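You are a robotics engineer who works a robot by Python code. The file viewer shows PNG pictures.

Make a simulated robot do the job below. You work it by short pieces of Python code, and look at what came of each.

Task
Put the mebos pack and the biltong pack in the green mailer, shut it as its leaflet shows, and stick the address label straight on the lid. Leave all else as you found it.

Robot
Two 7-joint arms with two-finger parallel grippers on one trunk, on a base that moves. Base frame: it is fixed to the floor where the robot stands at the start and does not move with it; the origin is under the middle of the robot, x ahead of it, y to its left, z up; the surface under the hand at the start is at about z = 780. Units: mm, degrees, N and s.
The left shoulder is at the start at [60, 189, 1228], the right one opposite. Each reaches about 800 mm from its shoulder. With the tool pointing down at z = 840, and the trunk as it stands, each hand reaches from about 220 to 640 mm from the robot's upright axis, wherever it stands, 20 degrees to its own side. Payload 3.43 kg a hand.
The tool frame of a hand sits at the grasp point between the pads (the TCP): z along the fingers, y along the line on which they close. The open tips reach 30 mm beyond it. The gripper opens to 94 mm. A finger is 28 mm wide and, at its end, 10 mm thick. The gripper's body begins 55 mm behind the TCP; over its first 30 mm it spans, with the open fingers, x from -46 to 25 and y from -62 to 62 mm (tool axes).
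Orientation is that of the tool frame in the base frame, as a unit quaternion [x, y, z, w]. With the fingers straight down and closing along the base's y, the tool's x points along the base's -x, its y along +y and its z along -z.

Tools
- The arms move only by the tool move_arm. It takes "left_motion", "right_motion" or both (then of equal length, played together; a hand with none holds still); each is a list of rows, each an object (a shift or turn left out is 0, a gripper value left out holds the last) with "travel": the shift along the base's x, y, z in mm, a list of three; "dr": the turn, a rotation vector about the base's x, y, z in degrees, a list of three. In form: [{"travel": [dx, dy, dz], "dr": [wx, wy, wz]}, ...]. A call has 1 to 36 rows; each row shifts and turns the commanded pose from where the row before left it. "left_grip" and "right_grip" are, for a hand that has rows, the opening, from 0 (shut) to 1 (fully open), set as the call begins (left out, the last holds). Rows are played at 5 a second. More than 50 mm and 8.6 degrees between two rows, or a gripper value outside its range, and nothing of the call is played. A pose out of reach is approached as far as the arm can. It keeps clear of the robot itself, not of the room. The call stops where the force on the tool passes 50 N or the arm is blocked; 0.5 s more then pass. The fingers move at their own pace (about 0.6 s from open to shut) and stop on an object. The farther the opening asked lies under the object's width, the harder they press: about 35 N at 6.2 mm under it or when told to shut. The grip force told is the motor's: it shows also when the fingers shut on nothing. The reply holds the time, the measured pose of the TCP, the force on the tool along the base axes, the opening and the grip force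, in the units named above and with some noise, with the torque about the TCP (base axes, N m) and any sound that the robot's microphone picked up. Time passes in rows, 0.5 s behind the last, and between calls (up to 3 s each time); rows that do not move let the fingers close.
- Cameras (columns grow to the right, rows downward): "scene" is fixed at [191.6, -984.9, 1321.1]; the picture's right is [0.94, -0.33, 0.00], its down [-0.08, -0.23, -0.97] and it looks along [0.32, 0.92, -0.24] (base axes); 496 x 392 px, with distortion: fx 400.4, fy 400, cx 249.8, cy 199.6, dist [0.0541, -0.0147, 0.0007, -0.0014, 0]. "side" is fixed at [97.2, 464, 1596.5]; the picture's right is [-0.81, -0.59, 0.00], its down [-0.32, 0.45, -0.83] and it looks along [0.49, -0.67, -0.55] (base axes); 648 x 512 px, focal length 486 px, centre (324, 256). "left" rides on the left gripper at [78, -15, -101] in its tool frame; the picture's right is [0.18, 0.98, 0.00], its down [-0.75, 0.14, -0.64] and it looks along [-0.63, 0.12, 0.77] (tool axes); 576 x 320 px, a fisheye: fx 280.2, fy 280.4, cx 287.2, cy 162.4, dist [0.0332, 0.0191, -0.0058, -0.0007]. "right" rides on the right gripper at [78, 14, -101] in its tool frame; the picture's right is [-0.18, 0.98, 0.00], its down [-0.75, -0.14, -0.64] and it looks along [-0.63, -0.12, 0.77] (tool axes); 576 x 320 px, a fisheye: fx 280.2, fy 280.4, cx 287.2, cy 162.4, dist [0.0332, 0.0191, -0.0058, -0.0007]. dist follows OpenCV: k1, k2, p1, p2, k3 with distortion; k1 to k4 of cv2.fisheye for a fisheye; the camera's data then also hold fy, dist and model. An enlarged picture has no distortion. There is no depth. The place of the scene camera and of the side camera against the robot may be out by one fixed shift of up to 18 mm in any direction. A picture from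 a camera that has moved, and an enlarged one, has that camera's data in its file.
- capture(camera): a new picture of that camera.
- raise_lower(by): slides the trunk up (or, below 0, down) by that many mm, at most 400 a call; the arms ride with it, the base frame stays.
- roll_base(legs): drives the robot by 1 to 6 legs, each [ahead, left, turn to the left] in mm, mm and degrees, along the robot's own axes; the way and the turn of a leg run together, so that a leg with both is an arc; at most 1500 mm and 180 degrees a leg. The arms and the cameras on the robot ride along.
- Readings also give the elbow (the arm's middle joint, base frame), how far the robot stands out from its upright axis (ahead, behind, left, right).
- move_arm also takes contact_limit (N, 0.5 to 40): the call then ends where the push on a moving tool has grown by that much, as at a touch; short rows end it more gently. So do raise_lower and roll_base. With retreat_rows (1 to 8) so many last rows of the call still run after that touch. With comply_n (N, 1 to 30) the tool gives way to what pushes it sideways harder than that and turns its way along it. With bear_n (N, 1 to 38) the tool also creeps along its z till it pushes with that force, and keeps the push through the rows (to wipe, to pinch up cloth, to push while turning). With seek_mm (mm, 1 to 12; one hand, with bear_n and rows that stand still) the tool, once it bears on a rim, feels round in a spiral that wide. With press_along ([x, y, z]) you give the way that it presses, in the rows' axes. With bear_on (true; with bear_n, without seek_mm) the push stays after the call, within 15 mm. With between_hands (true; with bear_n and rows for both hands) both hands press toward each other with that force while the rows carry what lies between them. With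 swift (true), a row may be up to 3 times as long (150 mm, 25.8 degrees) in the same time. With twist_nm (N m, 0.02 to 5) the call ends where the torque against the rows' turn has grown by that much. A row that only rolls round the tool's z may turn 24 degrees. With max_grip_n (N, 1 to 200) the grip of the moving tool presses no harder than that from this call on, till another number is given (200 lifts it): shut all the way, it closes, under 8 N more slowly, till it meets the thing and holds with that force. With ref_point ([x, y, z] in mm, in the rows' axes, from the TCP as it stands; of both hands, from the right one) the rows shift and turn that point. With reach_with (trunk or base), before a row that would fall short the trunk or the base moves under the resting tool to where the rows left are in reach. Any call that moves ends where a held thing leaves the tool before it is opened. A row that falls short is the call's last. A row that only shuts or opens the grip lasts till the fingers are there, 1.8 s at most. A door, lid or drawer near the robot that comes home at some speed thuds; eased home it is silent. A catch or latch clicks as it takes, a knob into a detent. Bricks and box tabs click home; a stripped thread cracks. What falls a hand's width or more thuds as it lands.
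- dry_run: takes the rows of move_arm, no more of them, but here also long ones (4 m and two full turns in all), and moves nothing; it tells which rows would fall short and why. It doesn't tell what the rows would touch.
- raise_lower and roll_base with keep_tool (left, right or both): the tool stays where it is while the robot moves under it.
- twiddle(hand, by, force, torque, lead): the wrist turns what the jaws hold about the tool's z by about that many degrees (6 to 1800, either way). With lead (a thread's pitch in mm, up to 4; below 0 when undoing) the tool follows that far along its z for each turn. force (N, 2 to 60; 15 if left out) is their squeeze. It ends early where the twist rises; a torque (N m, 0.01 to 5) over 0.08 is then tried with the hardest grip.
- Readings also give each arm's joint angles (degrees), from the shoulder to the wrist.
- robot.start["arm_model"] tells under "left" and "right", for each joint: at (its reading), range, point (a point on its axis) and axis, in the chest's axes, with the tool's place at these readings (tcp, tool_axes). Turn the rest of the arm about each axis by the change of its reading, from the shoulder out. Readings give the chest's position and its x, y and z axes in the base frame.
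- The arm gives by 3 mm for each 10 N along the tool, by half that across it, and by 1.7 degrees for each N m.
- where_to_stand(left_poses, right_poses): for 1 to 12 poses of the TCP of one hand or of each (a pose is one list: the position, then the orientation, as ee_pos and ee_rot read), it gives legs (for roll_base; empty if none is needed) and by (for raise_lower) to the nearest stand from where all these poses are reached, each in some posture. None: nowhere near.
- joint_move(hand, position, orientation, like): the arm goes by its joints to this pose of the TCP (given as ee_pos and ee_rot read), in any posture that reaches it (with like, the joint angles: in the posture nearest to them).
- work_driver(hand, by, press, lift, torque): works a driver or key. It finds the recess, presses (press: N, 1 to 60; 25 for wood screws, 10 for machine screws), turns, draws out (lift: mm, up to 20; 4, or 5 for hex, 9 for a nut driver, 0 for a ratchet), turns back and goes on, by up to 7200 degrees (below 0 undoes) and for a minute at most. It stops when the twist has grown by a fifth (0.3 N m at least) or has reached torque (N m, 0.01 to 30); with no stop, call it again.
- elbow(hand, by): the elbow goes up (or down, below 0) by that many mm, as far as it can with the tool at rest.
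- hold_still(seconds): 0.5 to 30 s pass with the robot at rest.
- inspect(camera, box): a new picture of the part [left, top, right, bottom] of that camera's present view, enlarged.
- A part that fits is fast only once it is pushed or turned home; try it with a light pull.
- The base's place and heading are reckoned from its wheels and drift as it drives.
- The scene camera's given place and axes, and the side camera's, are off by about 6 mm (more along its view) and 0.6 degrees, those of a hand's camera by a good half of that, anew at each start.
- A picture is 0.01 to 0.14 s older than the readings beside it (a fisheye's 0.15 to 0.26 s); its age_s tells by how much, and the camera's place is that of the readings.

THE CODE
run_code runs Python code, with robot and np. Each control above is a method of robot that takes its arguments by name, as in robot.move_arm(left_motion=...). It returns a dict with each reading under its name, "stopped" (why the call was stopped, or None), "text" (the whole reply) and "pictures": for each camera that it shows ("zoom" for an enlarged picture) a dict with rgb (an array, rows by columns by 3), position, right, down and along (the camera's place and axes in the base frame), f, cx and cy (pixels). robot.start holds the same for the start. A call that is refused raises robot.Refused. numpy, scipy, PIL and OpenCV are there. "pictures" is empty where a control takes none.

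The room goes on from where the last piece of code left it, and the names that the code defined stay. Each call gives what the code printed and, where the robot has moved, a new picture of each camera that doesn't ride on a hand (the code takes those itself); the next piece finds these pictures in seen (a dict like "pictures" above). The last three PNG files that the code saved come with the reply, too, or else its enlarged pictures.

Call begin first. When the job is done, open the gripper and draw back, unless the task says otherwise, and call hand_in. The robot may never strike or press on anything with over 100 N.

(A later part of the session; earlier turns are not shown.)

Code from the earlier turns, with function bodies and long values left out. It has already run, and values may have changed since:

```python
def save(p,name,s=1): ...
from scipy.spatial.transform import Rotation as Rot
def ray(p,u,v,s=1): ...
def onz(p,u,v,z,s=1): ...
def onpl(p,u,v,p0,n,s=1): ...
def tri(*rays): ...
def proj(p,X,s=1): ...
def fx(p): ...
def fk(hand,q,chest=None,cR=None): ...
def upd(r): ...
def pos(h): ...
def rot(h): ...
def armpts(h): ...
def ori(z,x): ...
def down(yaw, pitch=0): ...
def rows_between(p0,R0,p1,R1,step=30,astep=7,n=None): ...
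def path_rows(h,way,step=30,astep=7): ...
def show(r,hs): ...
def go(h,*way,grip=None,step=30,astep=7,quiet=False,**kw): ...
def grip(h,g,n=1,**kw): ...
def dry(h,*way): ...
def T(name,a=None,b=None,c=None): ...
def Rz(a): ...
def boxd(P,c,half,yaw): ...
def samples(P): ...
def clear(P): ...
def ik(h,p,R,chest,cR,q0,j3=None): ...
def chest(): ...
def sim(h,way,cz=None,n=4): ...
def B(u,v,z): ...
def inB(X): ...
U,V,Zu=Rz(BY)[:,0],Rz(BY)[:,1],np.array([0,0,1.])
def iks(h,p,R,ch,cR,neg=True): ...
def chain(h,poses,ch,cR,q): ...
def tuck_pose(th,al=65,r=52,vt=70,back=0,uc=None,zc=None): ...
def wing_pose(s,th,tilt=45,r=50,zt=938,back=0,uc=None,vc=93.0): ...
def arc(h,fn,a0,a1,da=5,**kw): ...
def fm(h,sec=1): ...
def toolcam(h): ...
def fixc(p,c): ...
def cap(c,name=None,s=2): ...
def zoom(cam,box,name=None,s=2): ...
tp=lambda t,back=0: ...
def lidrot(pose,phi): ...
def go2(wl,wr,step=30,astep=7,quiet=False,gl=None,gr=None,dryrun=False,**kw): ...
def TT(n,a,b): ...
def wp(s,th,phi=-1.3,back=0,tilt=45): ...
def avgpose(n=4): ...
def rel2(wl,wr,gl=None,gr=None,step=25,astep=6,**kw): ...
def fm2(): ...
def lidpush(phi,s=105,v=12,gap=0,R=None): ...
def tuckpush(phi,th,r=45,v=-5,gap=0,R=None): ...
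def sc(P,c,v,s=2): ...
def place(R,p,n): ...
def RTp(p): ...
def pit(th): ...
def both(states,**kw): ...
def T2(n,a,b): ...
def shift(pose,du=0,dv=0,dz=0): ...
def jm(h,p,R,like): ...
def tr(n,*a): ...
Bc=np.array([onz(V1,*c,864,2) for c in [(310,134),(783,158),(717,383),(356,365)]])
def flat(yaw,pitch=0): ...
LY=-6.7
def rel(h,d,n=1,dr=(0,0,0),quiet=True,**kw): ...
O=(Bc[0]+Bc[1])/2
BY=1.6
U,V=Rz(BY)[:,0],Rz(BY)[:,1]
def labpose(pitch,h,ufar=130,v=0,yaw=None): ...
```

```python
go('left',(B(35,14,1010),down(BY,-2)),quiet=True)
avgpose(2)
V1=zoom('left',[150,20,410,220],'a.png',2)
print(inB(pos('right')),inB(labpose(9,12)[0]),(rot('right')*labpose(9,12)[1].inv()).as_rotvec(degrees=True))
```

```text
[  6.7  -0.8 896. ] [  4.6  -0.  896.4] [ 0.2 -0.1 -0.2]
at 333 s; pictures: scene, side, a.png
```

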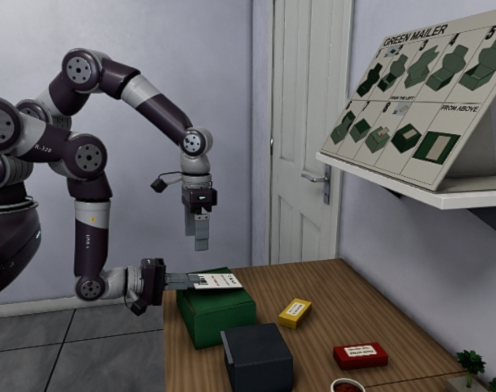

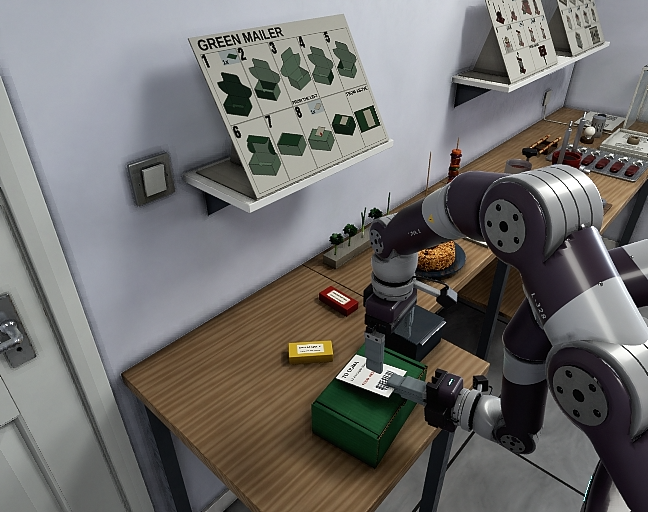

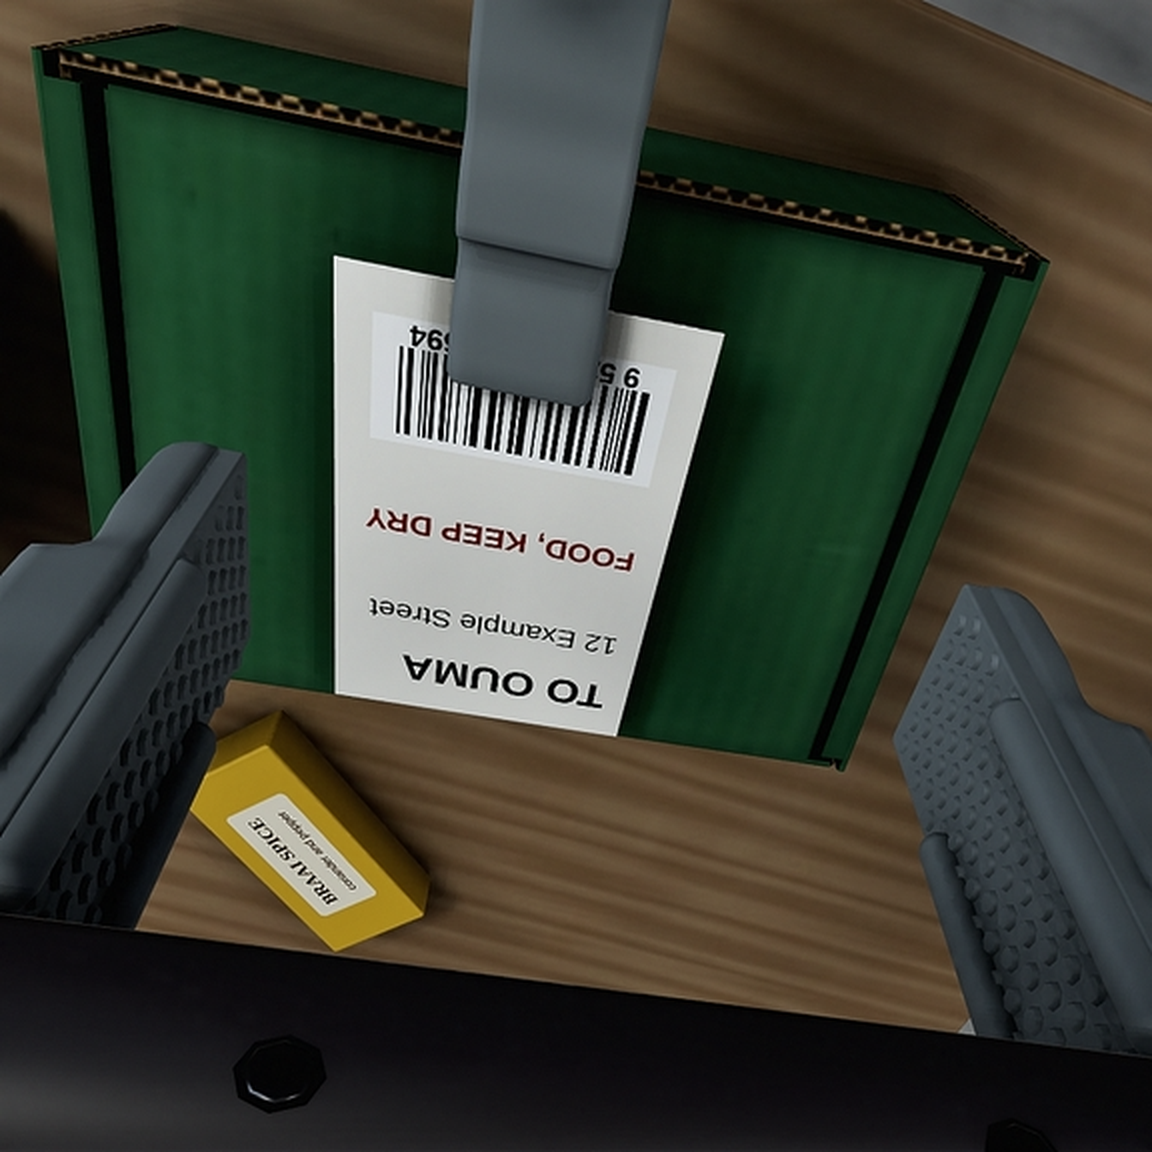

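```python
nR=rot('right').apply([0,1,0]); pR=pos('right')
Lc=np.array([inB(onpl(V1,*c,pR,nR,2)) for c in [(334,256),(725,334),(618,736),(335,694)]]); print(Lc,[np.linalg.norm(Lc[i]-Lc[(i+1)%4]).round(1) for i in range(4)])
def ang(a,b): d=b-a; return np.degrees(np.arctan2(d[1],d[0]))
print('label angles',ang(Lc[0],Lc[3]),ang(Lc[1],Lc[2]),ang(Lc[0],Lc[1])-90,ang(Lc[3],Lc[2])-90)
Bq=np.array([inB(onz(V1,*c,864.5,2)) for c in [(32,47),(1050,262),(843,771),(90,535),(232,679),(810,765)]]); print(Bq)
print('box angles',ang(Bq[0],Bq[1])-90,ang(Bq[1],Bq[2]),ang(Bq[0],Bq[3]),ang(Bq[4],Bq[5])-90)
print('lid front',inB(onz(V1,106,86,861.5,2)),inB(onz(V1,985,270,861.5,2)))
```

```text
[[ 20.2 -40.3 893.7]
 [ 20.5  37.  894. ]
 [134.7  36.8 876. ]
 [134.8 -40.9 875.7]] [np.float64(77.2), np.float64(115.6), np.float64(77.7), np.float64(116.0)]
label angles -0.3206689043294437 -0.07127538855771831 -0.27546205803776047 0.02301640670634697
[[   0.2 -104.5  864.5]
 [   0.6  107.7  864.5]
 [ 143.7  107.2  864.5]
 [ 104.7 -105.2  864.5]
 [ 142.7  -71.3  864.5]
 [ 143.3   96.8  864.5]]
box angles -0.10695656457879466 -0.2066445497848595 -0.3825352068245972 -0.1929168867832658
lid front [  4.8 -92.2 861.5] [  5.2  95.5 861.5]
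at 333 s; pictures: none, as the robot has not moved
```

```python
far=pos('right')+rot('right').apply([0,0,127])
# pitch 1.2 deg more about the far edge, and centre
Rn=Rot.from_rotvec(V*np.radians(1.2))
dp=far-Rn.apply(far-pos('right'))-pos('right')
rel('right',dp-3.3*U+3.3*V-6*Zu,4,dr=V*1.2)
RP=down(BY,18)
def presspose(u,v,z,R=RP):
    # lowest (rear) fingertip edge at (u,v,z)
    return B(u,v,z)+3*Zu-R.apply([11,0,27]),R
go('left',presspose(110,5,930),presspose(116,1.5,892),grip=0,step=20)
avgpose(2); print(inB(pos('right')),inB(pos('right')+rot('right').apply([0,0,127])))
WR=zoom('right',[240,0,380,120],'a.png',1.6); V1=cap('left','b.png')
S1=fx(zoom('scene',[165,240,275,330],'c.png',2))
```

```text
left pos [ 436.3 -114.   923.7] z [0.31, 0.01, -0.95] x [-0.95, -0.03, -0.31] F [-0.4, -1.1, -0.2] w 49.0 gf 0.0 q [-22.2, 59.9, -6.6, 85.9, -20.8, 26.6, 47.6]
  stopped: None | left joints allow a turn about the tool's z of: [220.0, -120.0] / stops so far: 1 | chest z 1154.9
[  5.8   1.5 892.8] [130.8   1.3 870.5]
at 337 s; pictures: scene, side, a.png, b.png, c.png
```

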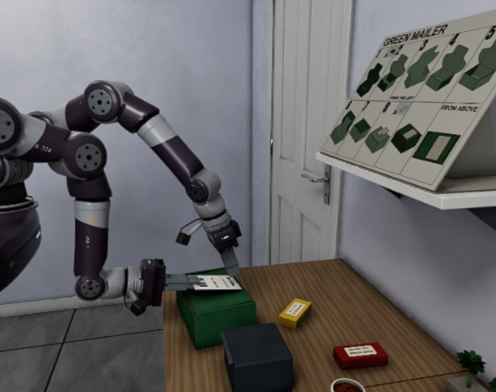

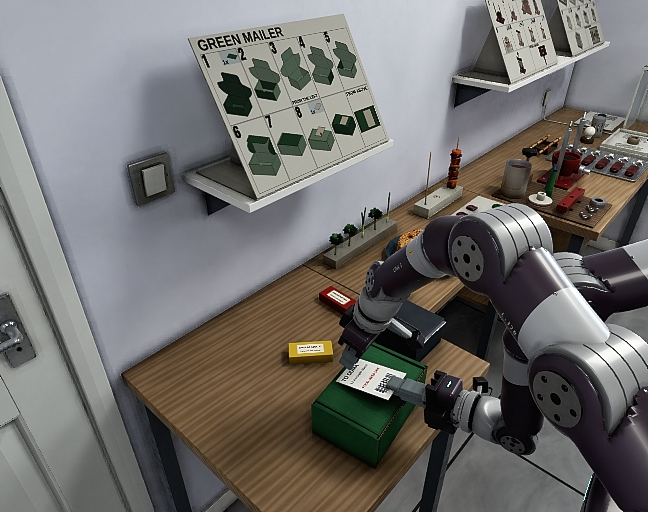

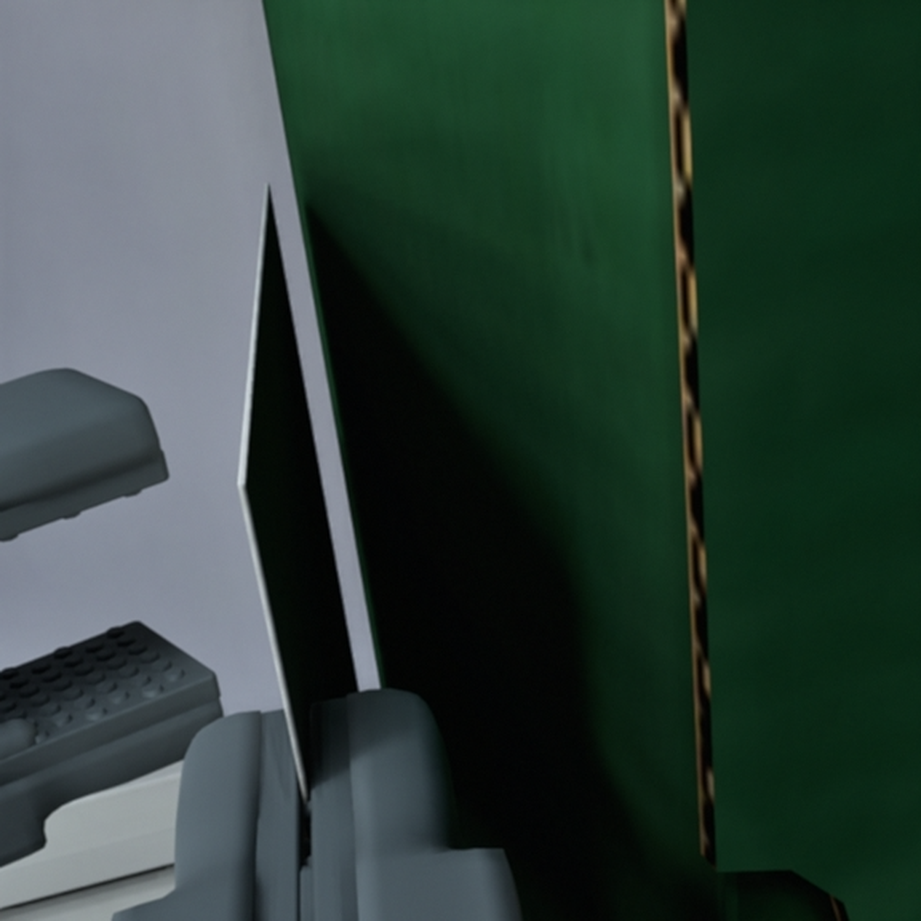

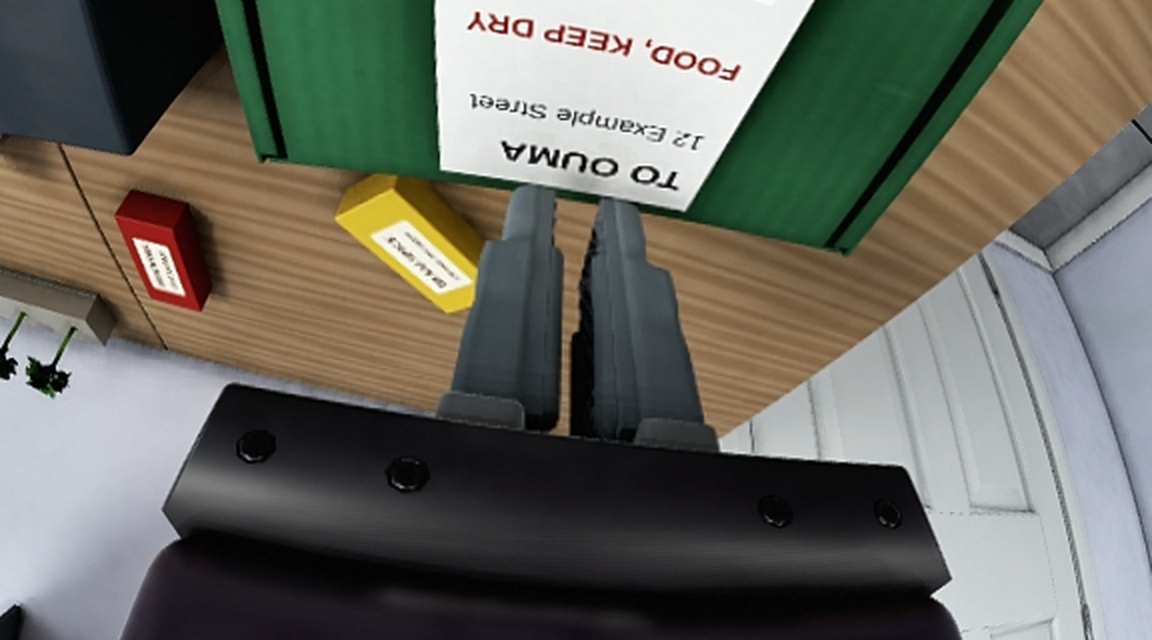

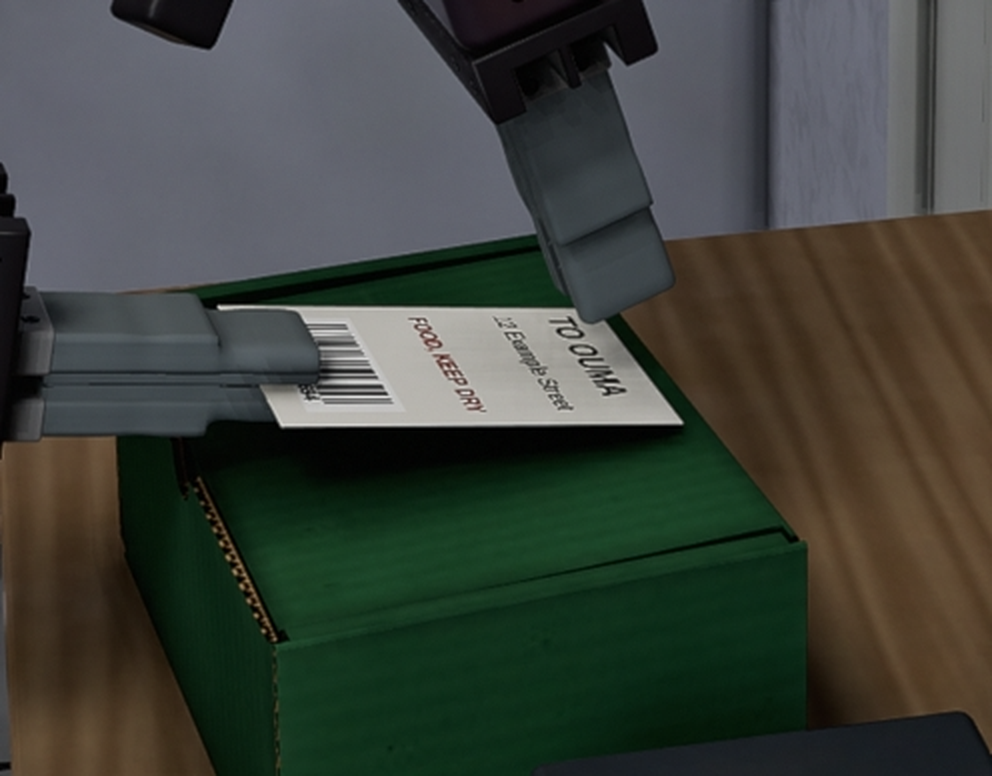

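```python
rel('right',-6*Zu-0.8*U,4,contact_limit=3); print(fm('right'))
WR=zoom('right',[240,0,380,120],'a.png',1.4)
rel('left',-18*Zu,4,contact_limit=3)
rel('left',-11*Zu,11,contact_limit=2)
fm2()
print(inB(pos('left')+rot('left').apply([11,0,27]))-[0,0,3])
V1=cap('left','b.png')
S1=fx(zoom('scene',[165,240,275,330],'c.png',2))
```

```text
(array([ 0.2, -0.3,  1.3]), [-0.107, -0.237, -0.03], 0.0)
left pos [ 436.9 -113.4  900.6] z [0.3, 0.01, -0.95] x [-0.95, -0.03, -0.3] F [-0.2, -0.7, -0.6] w 0.0 gf 17.1 q [-22.0, 62.3, -5.6, 84.4, -21.6, 24.9, 48.5]
  stopped: stopped in row 5 (left hand): the force on the tool changed by as much as was asked; the commanded pose now lies on the row's line, as far along as the tool got | left joints allow a turn about the tool's z of: [220.0, -120.0] / stops so far: 1 / stopped in row 5 (left hand): the force on the tool changed by as much as was asked; the commanded pose now lies on the row's line, as far along as the tool got | chest z 1154.9
   left [116.6   2.3 900.6] F [0.3 0.5 0.9] M [0.01, -0.01, 0.0] w 0.0
   right [  3.6   0.4 887.2] F [ 1.2 -0.   1.6] M [-0.04, -0.12, -0.04] w 0.0
[114.4   2.4 868.5]
at 343 s; pictures: scene, side, a.png, b.png, c.png
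```

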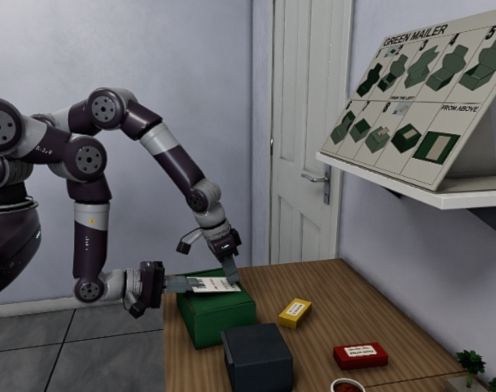

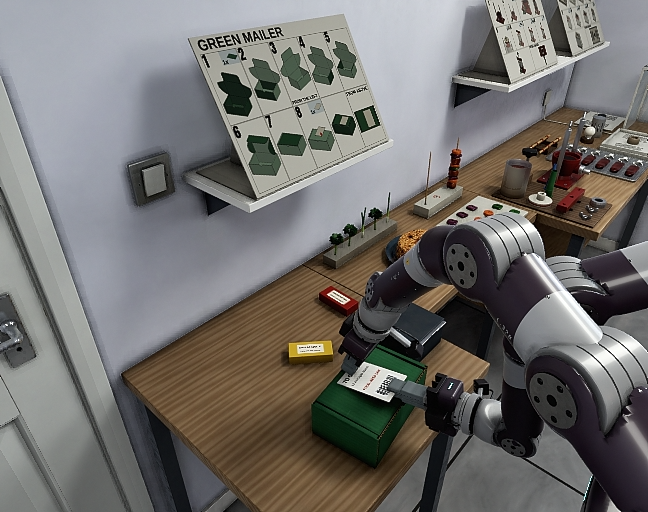

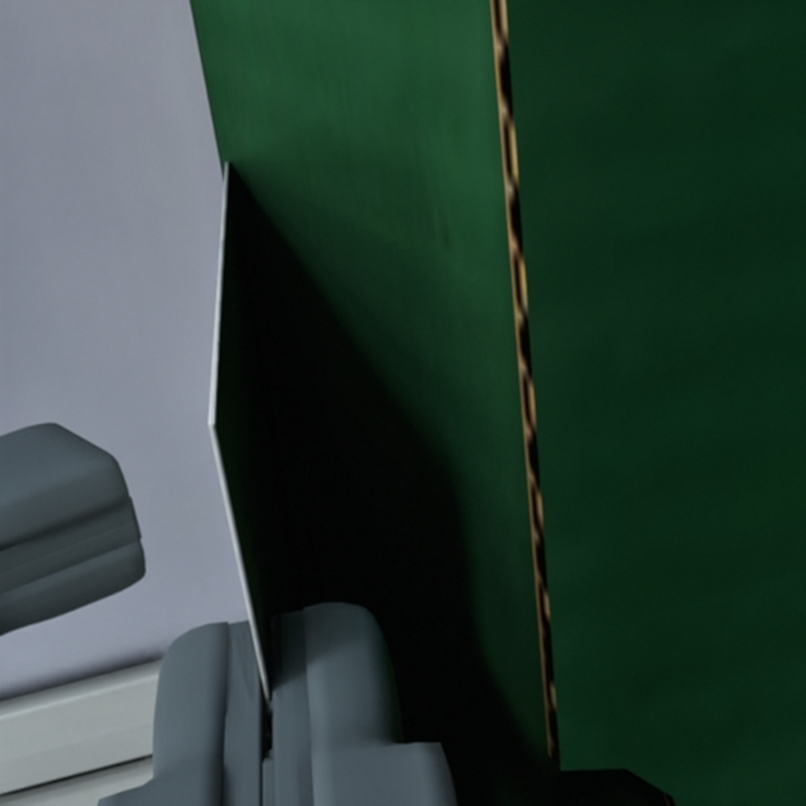

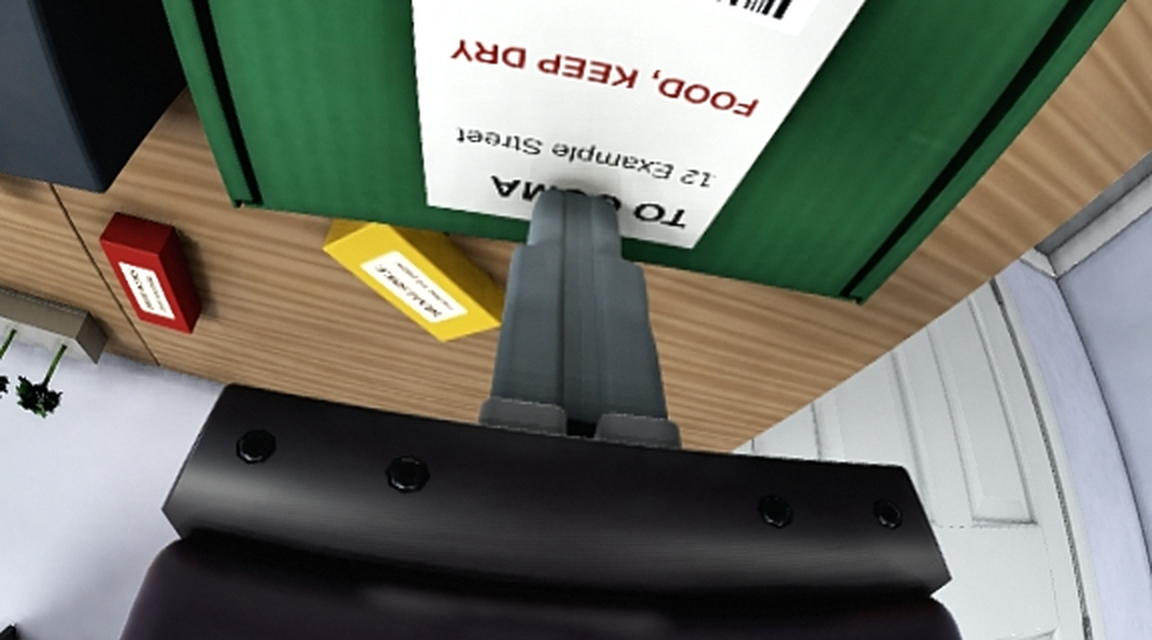

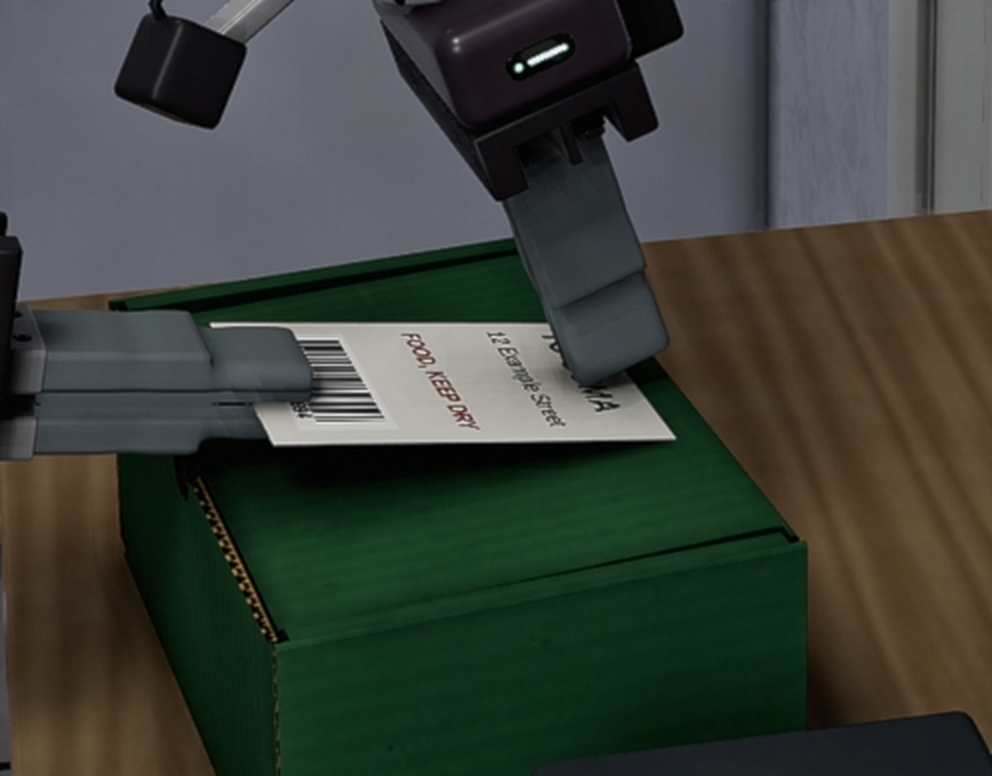

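```python
Z=[{'travel':[0,0,0]}]*5
r=upd(robot.move_arm(left_motion=Z,bear_n=3,bear_on=True,press_along=[0,0,-1])); show(r,['left']); fm2()
rel('right',1.5*Zu,4,right_grip=0.055); fm2()
zt=rot('right').apply([0,0,1])
rel('right',-11*zt,6); fm2()
V1=cap('left','b.png'); WR=zoom('right',[240,0,380,120],'a.png',1.4)
S1=fx(zoom('scene',[165,240,275,330],'c.png',2))
```

```text
left pos [ 436.9 -113.4  900.4] z [0.31, 0.01, -0.95] x [-0.95, -0.03, -0.31] F [-0.4, -0.8, 3.4] w 0.0 gf 17.8 q [-22.0, 62.4, -5.6, 84.3, -21.6, 24.8, 48.5]
  stopped: None | left joints allow a turn about the tool's z of: [220.0, -120.0] / stops so far: 1 | chest z 1154.9
   left [116.6   2.3 900.4] F [-0.3 -0.6  2.7] M [-0.02, 0.0, 0.0] w 0.0
   right [  3.6   0.4 887.2] F [-0.6  0.   0.3] M [-0.04, -0.12, -0.03] w 0.0
   left [116.9   2.5 900.2] F [-0.  -0.1  2.1] M [0.0, 0.02, -0.02] w 0.0
   right [  4.1  -0.2 889. ] F [-0.1 -0.6 -0.6] M [-0.02, 0.01, -0.02] w 6.0
   left [116.7   2.7 900.1] F [ 0.4 -0.5  1.8] M [0.03, -0.02, -0.01] w 0.0
   right [ -7.2   1.4 890.3] F [ 0.1  0.7 -0.4] M [0.0, 0.01, 0.0] w 5.9
at 351 s; pictures: scene, side, b.png, a.png, c.png
```

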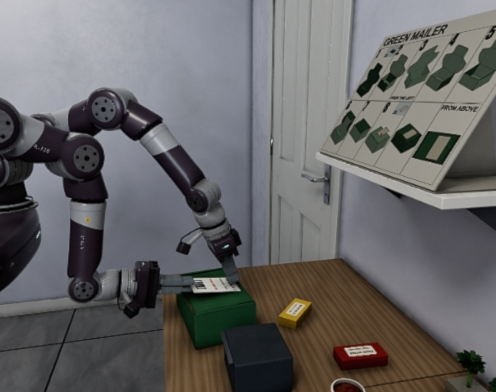

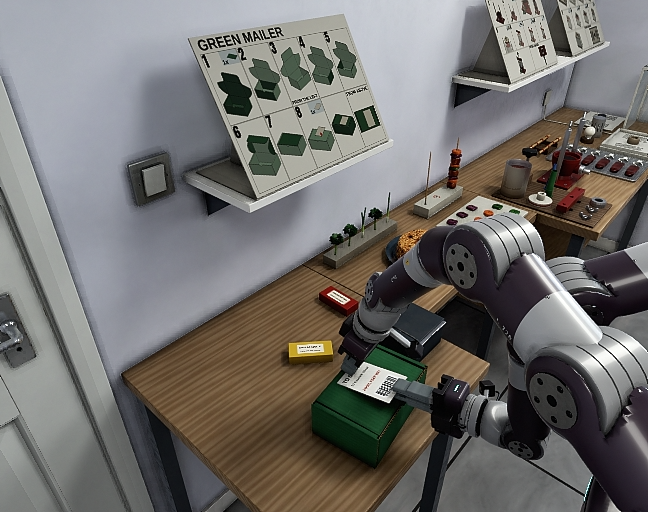

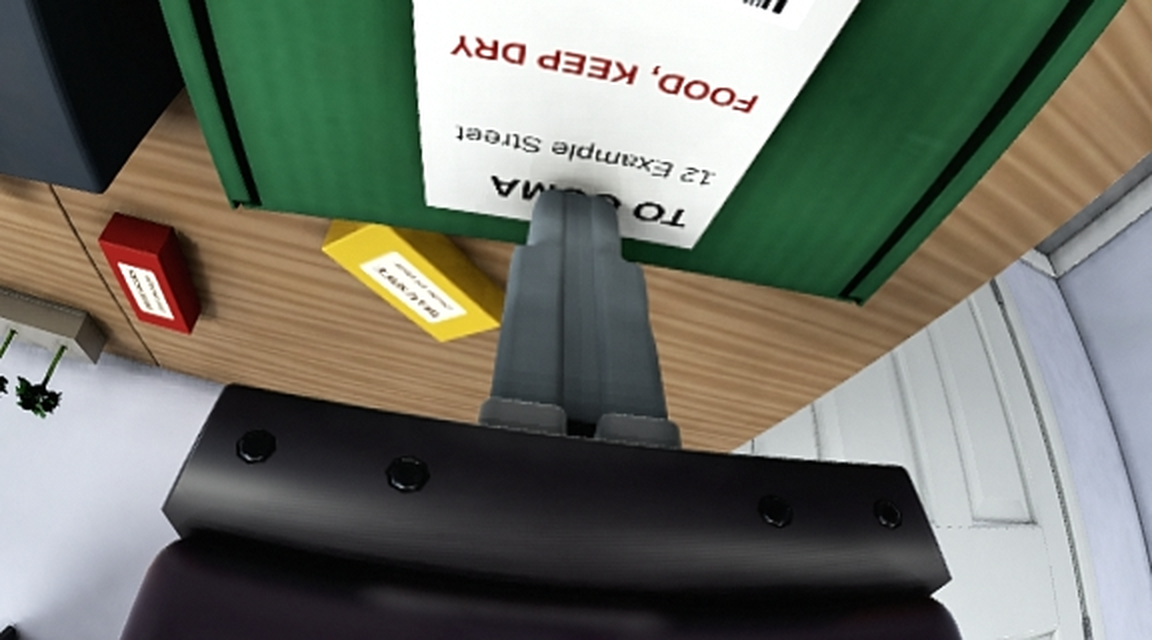

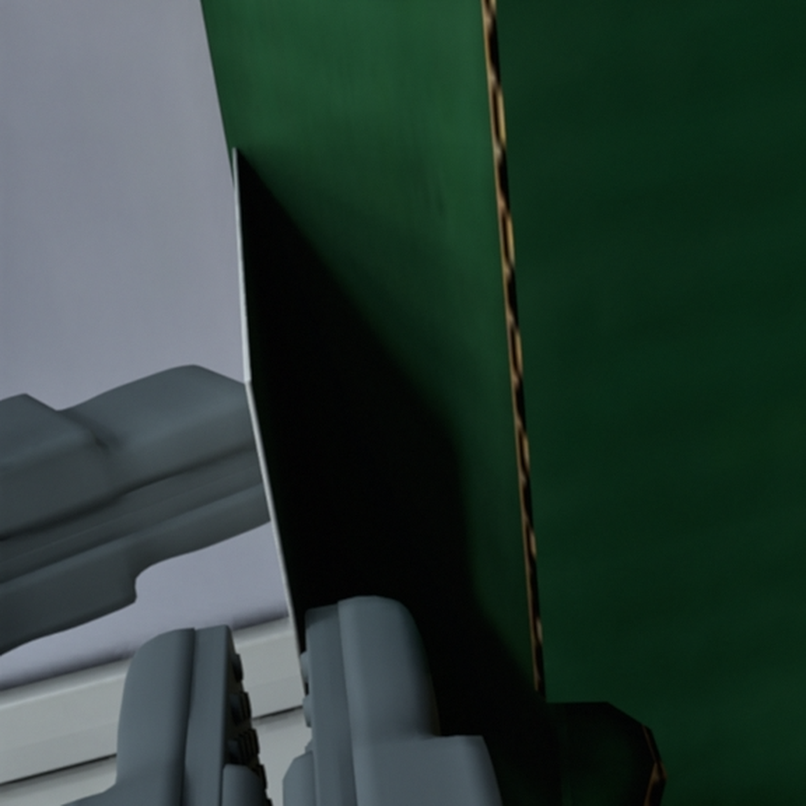

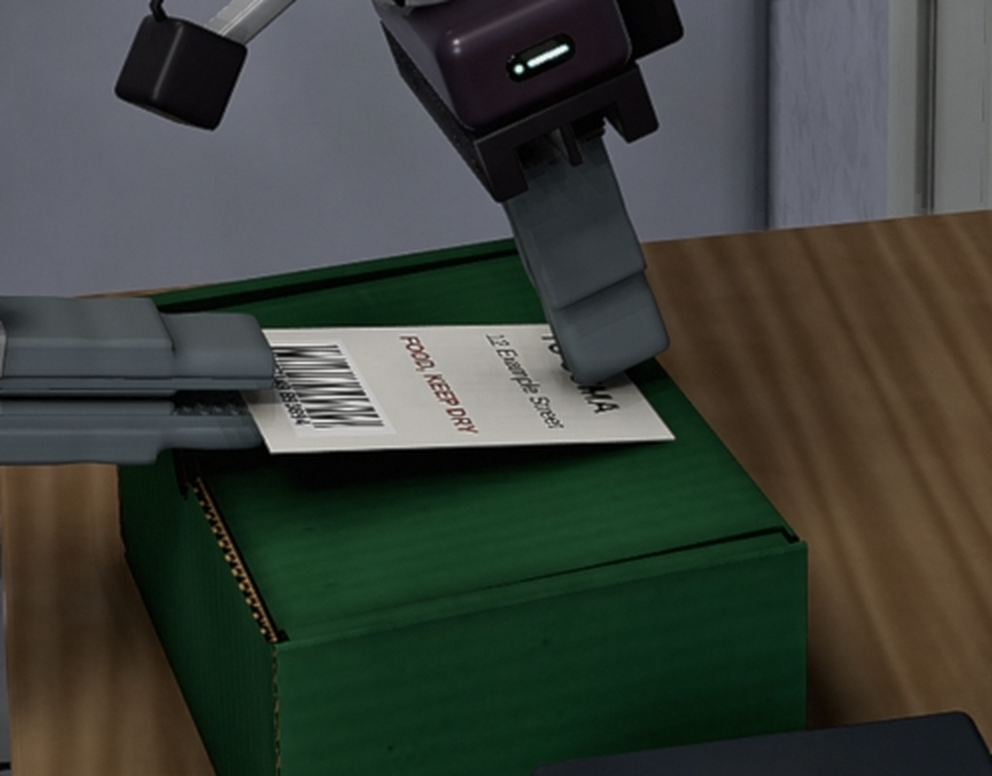

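```python
rel('right',-6*Zu-1.5*U,6,contact_limit=3); fm2()
rel('right',-14*U,10); 
r=rel('right',-25*U+10*Zu,3,quiet=False); fm2()
V1=cap('left','b.png'); WR=zoom('right',[240,0,380,120],'a.png',1.4)
S1=fx(zoom('scene',[165,240,275,330],'c.png',2))
```

```text
left [116.6   3.4 900.1] F [-0.  -0.4  1.9] M [-0.01, 0.02, -0.02] w 0.0
   right [ -8.2   0.7 886.4] F [-0.2 -1.3 -1. ] M [-0.01, -0.03, 0.01] w 6.0
right pos [ 273.9 -117.6  893.9] z [0.98, 0.02, -0.18] x [0.02, -1.0, -0.0] F [-0.2, -0.3, 0.1] w 5.9 gf 0.0 q [-44.7, 41.7, 62.2, 90.5, 36.3, -91.5, -81.4]
  stopped: None | right joints allow a turn about the tool's z of: [260.0, -90.0] / stops so far: 1 | chest z 1154.9
   left [116.    1.6 898.2] F [ 0.3 -0.8  3. ] M [-0.02, -0.01, 0.01] w 0.0
   right [-46.5   2.8 893.8] F [ 1.  -0.2  0. ] M [-0.02, 0.01, 0.01] w 5.9
at 358 s; pictures: scene, side, b.png, a.png, c.png
```

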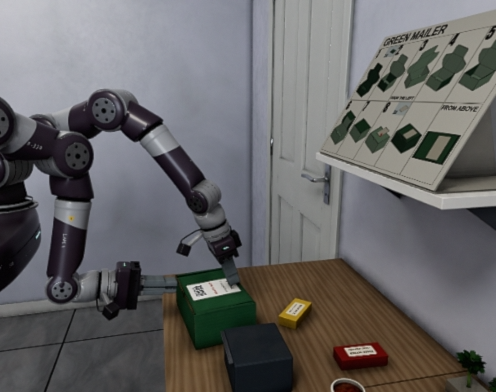

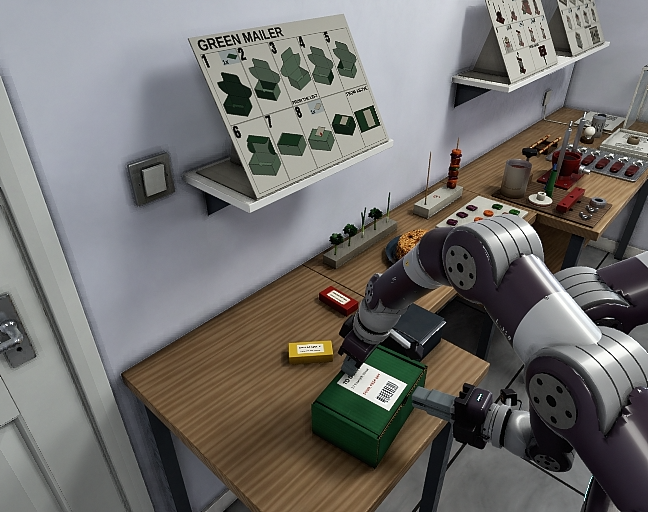

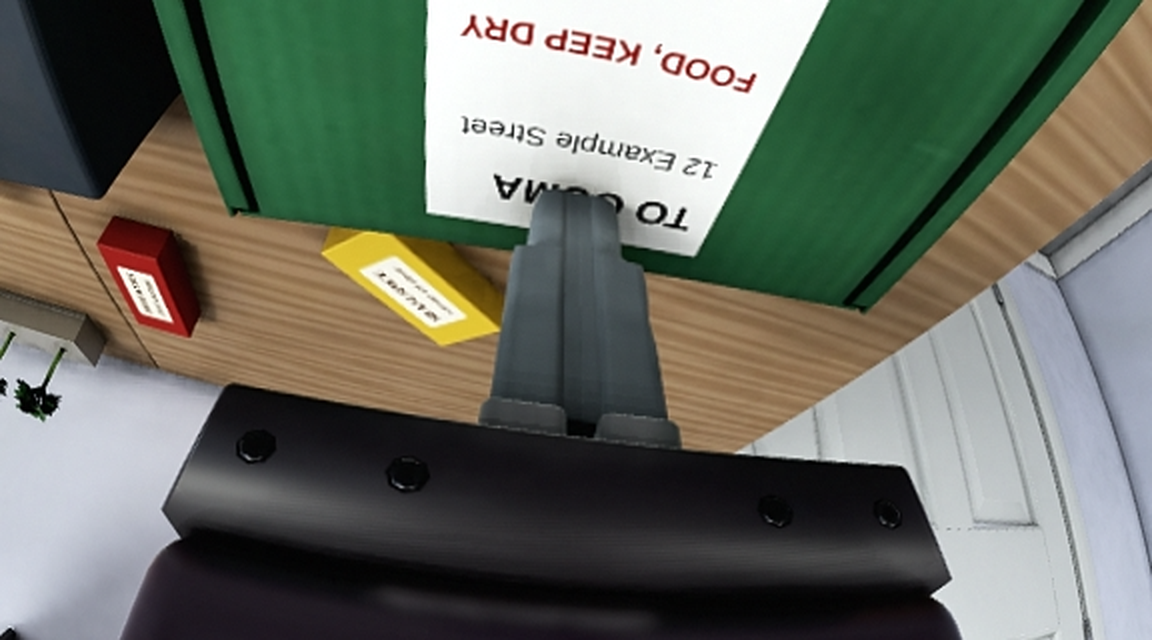

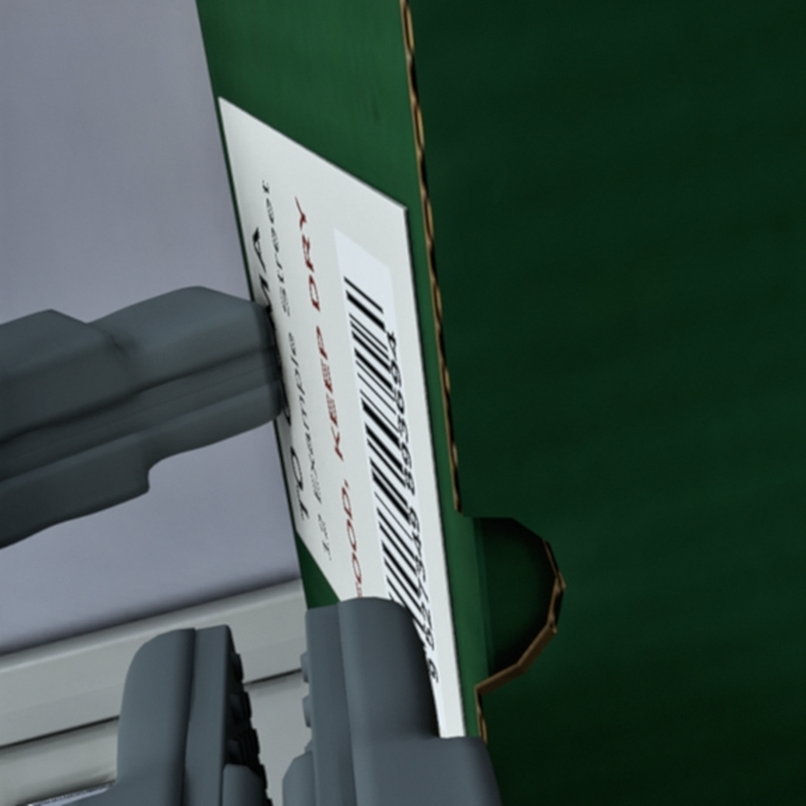

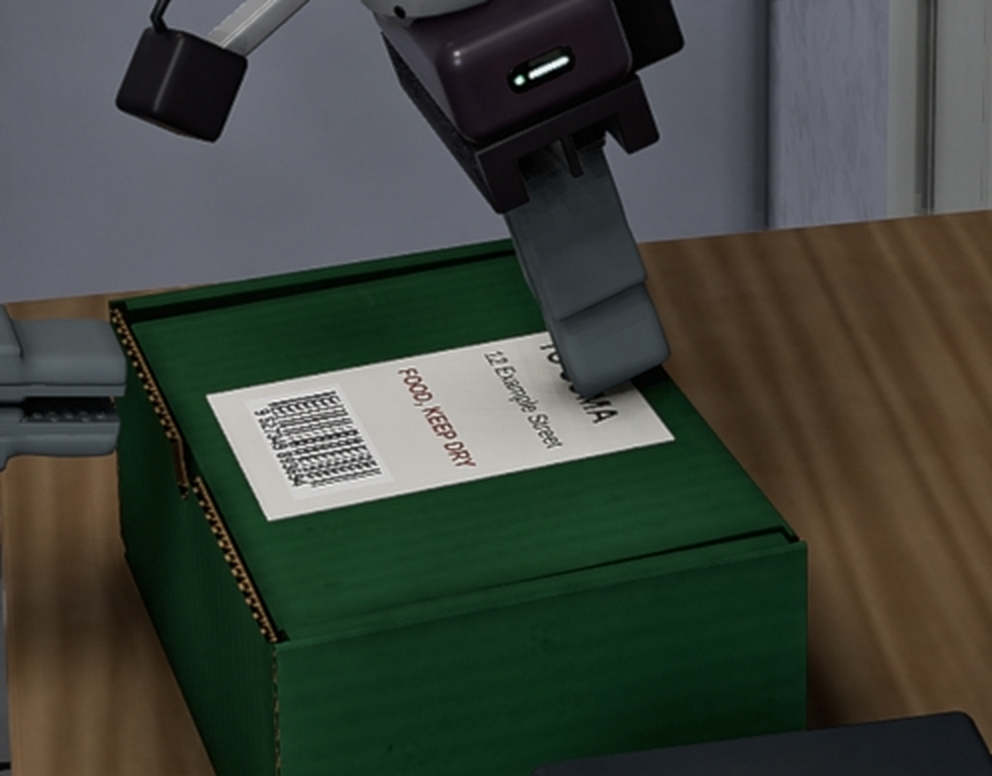

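```python
r=upd(robot.move_arm(left_motion=Z+Z,bear_n=6,press_along=[0,0,-1])); show(r,['left'])
rel('left',12*Zu,3)
go('right',(B(-60,-40,930),flat(BY,20)),(B(-60,-200,980),down(BY,45)),quiet=True)
go('left',(B(70,10,960),down(BY,10)),(B(35,14,1000),down(BY,-2)),grip=1,quiet=True)
upd(robot.hold_still(seconds=2))
V1=zoom('left',[140,10,420,220],'a.png',2)
```

```text
left pos [ 436.3 -114.1  897.7] z [0.31, 0.01, -0.95] x [-0.95, -0.03, -0.31] F [-0.1, 0.7, 5.0] w 0.0 gf 16.9 q [-22.0, 62.9, -5.4, 83.8, -21.8, 24.5, 48.7]
  stopped: None | left joints allow a turn about the tool's z of: [220.0, -120.0] / stops so far: 1 | chest z 1155.3
at 368 s; pictures: scene, side, a.png
```

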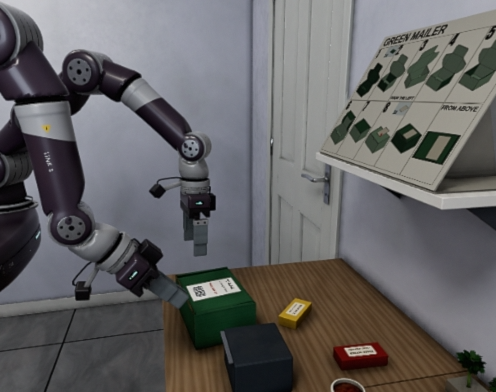

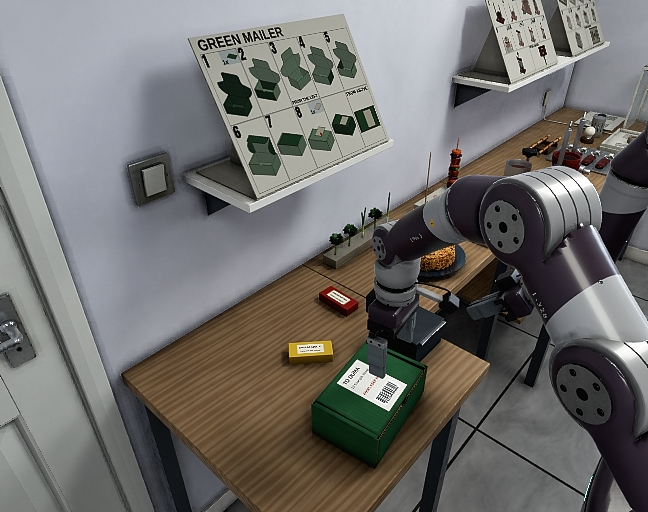

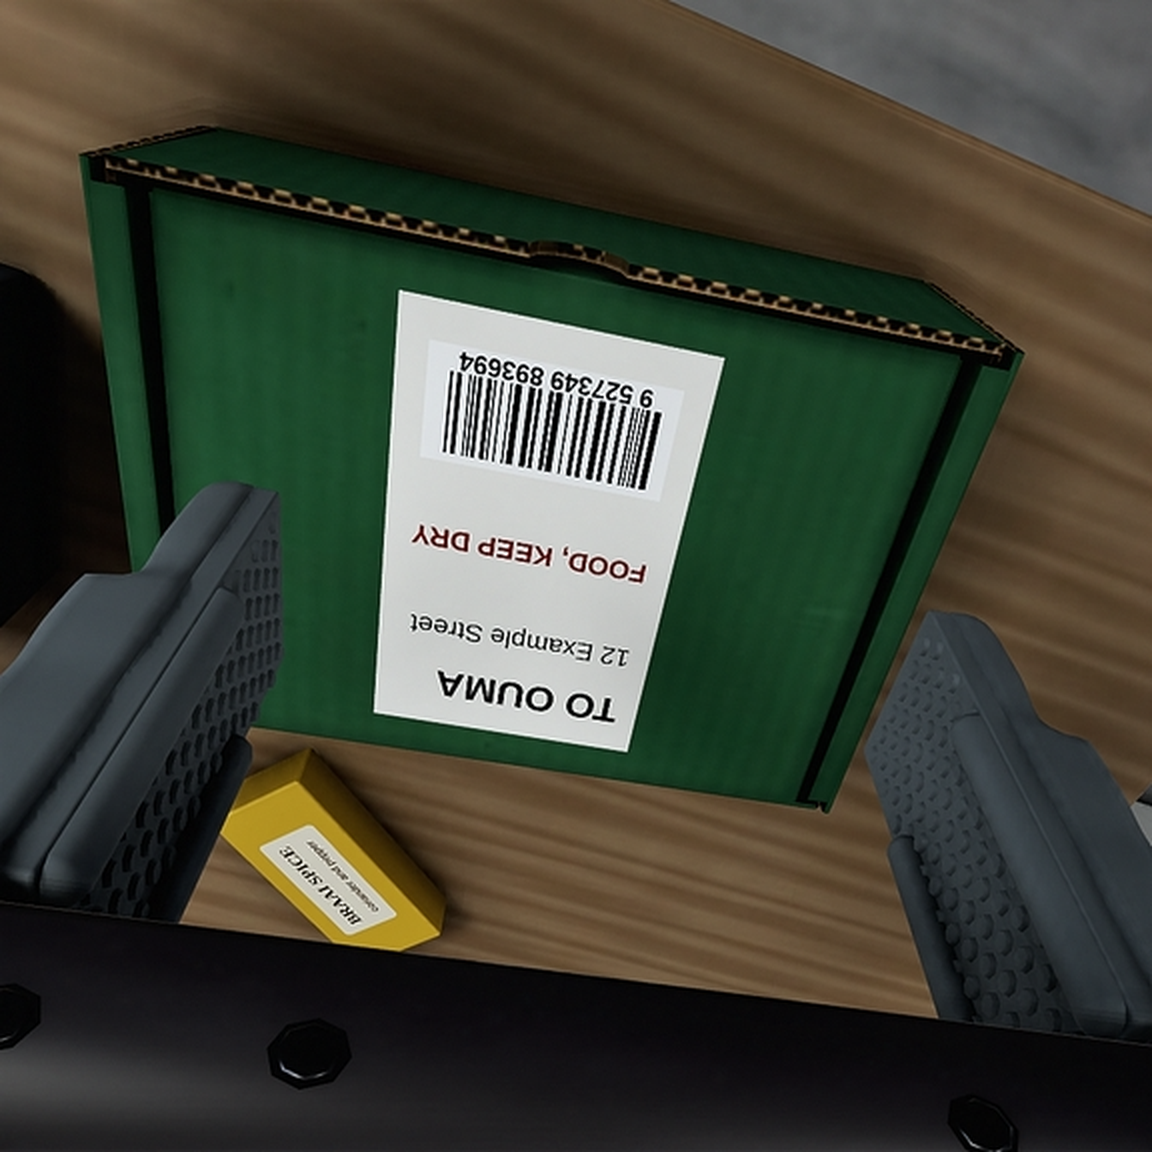

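```python
go('left',presspose(72,1.5,905),grip=0,step=20,quiet=True)
grip('left',0,n=6)
go('left',presspose(72,1.5,868),step=10,quiet=True)
for i in range(12):
    rel('left',-0.8*Zu,1); F=fm('left',0.5)[0]
    zl=(pos('left')+rot('left').apply([11,0,27]))[2]-3
    print(round(zl,1),F)
    if F[2]>6 or zl<860.5: break
S1=fx(zoom('scene',[165,260,265,350],'c.png',2))
```

```text
left pos [ 394.8 -113.3  935.9] z [0.31, 0.01, -0.95] x [-0.95, -0.03, -0.31] F [0.3, -0.4, -0.2] w 9.7 gf 0.0 q [-24.6, 51.1, -1.7, 94.9, -26.8, 22.6, 56.4]
  stopped: None | left joints allow a turn about the tool's z of: [220.0, -110.0] / stops so far: 1 | chest z 1154.8
867.5 [-0.2 -0.2  0.8]
866.1 [ 0.2  0.2 -0.4]
865.1 [0.  0.  0.1]
865.1 [-0.3 -0.4  0.3]
865.5 [-0.1 -0.6 -0.1]
864.5 [ 1.4 -0.8  2.3]
864.3 [0.3 0.1 5.9]
864.4 [ 2.  -1.1  4.6]
864.2 [ 0.3 -0.2  6.7]
at 381 s; pictures: scene, side, c.png
```

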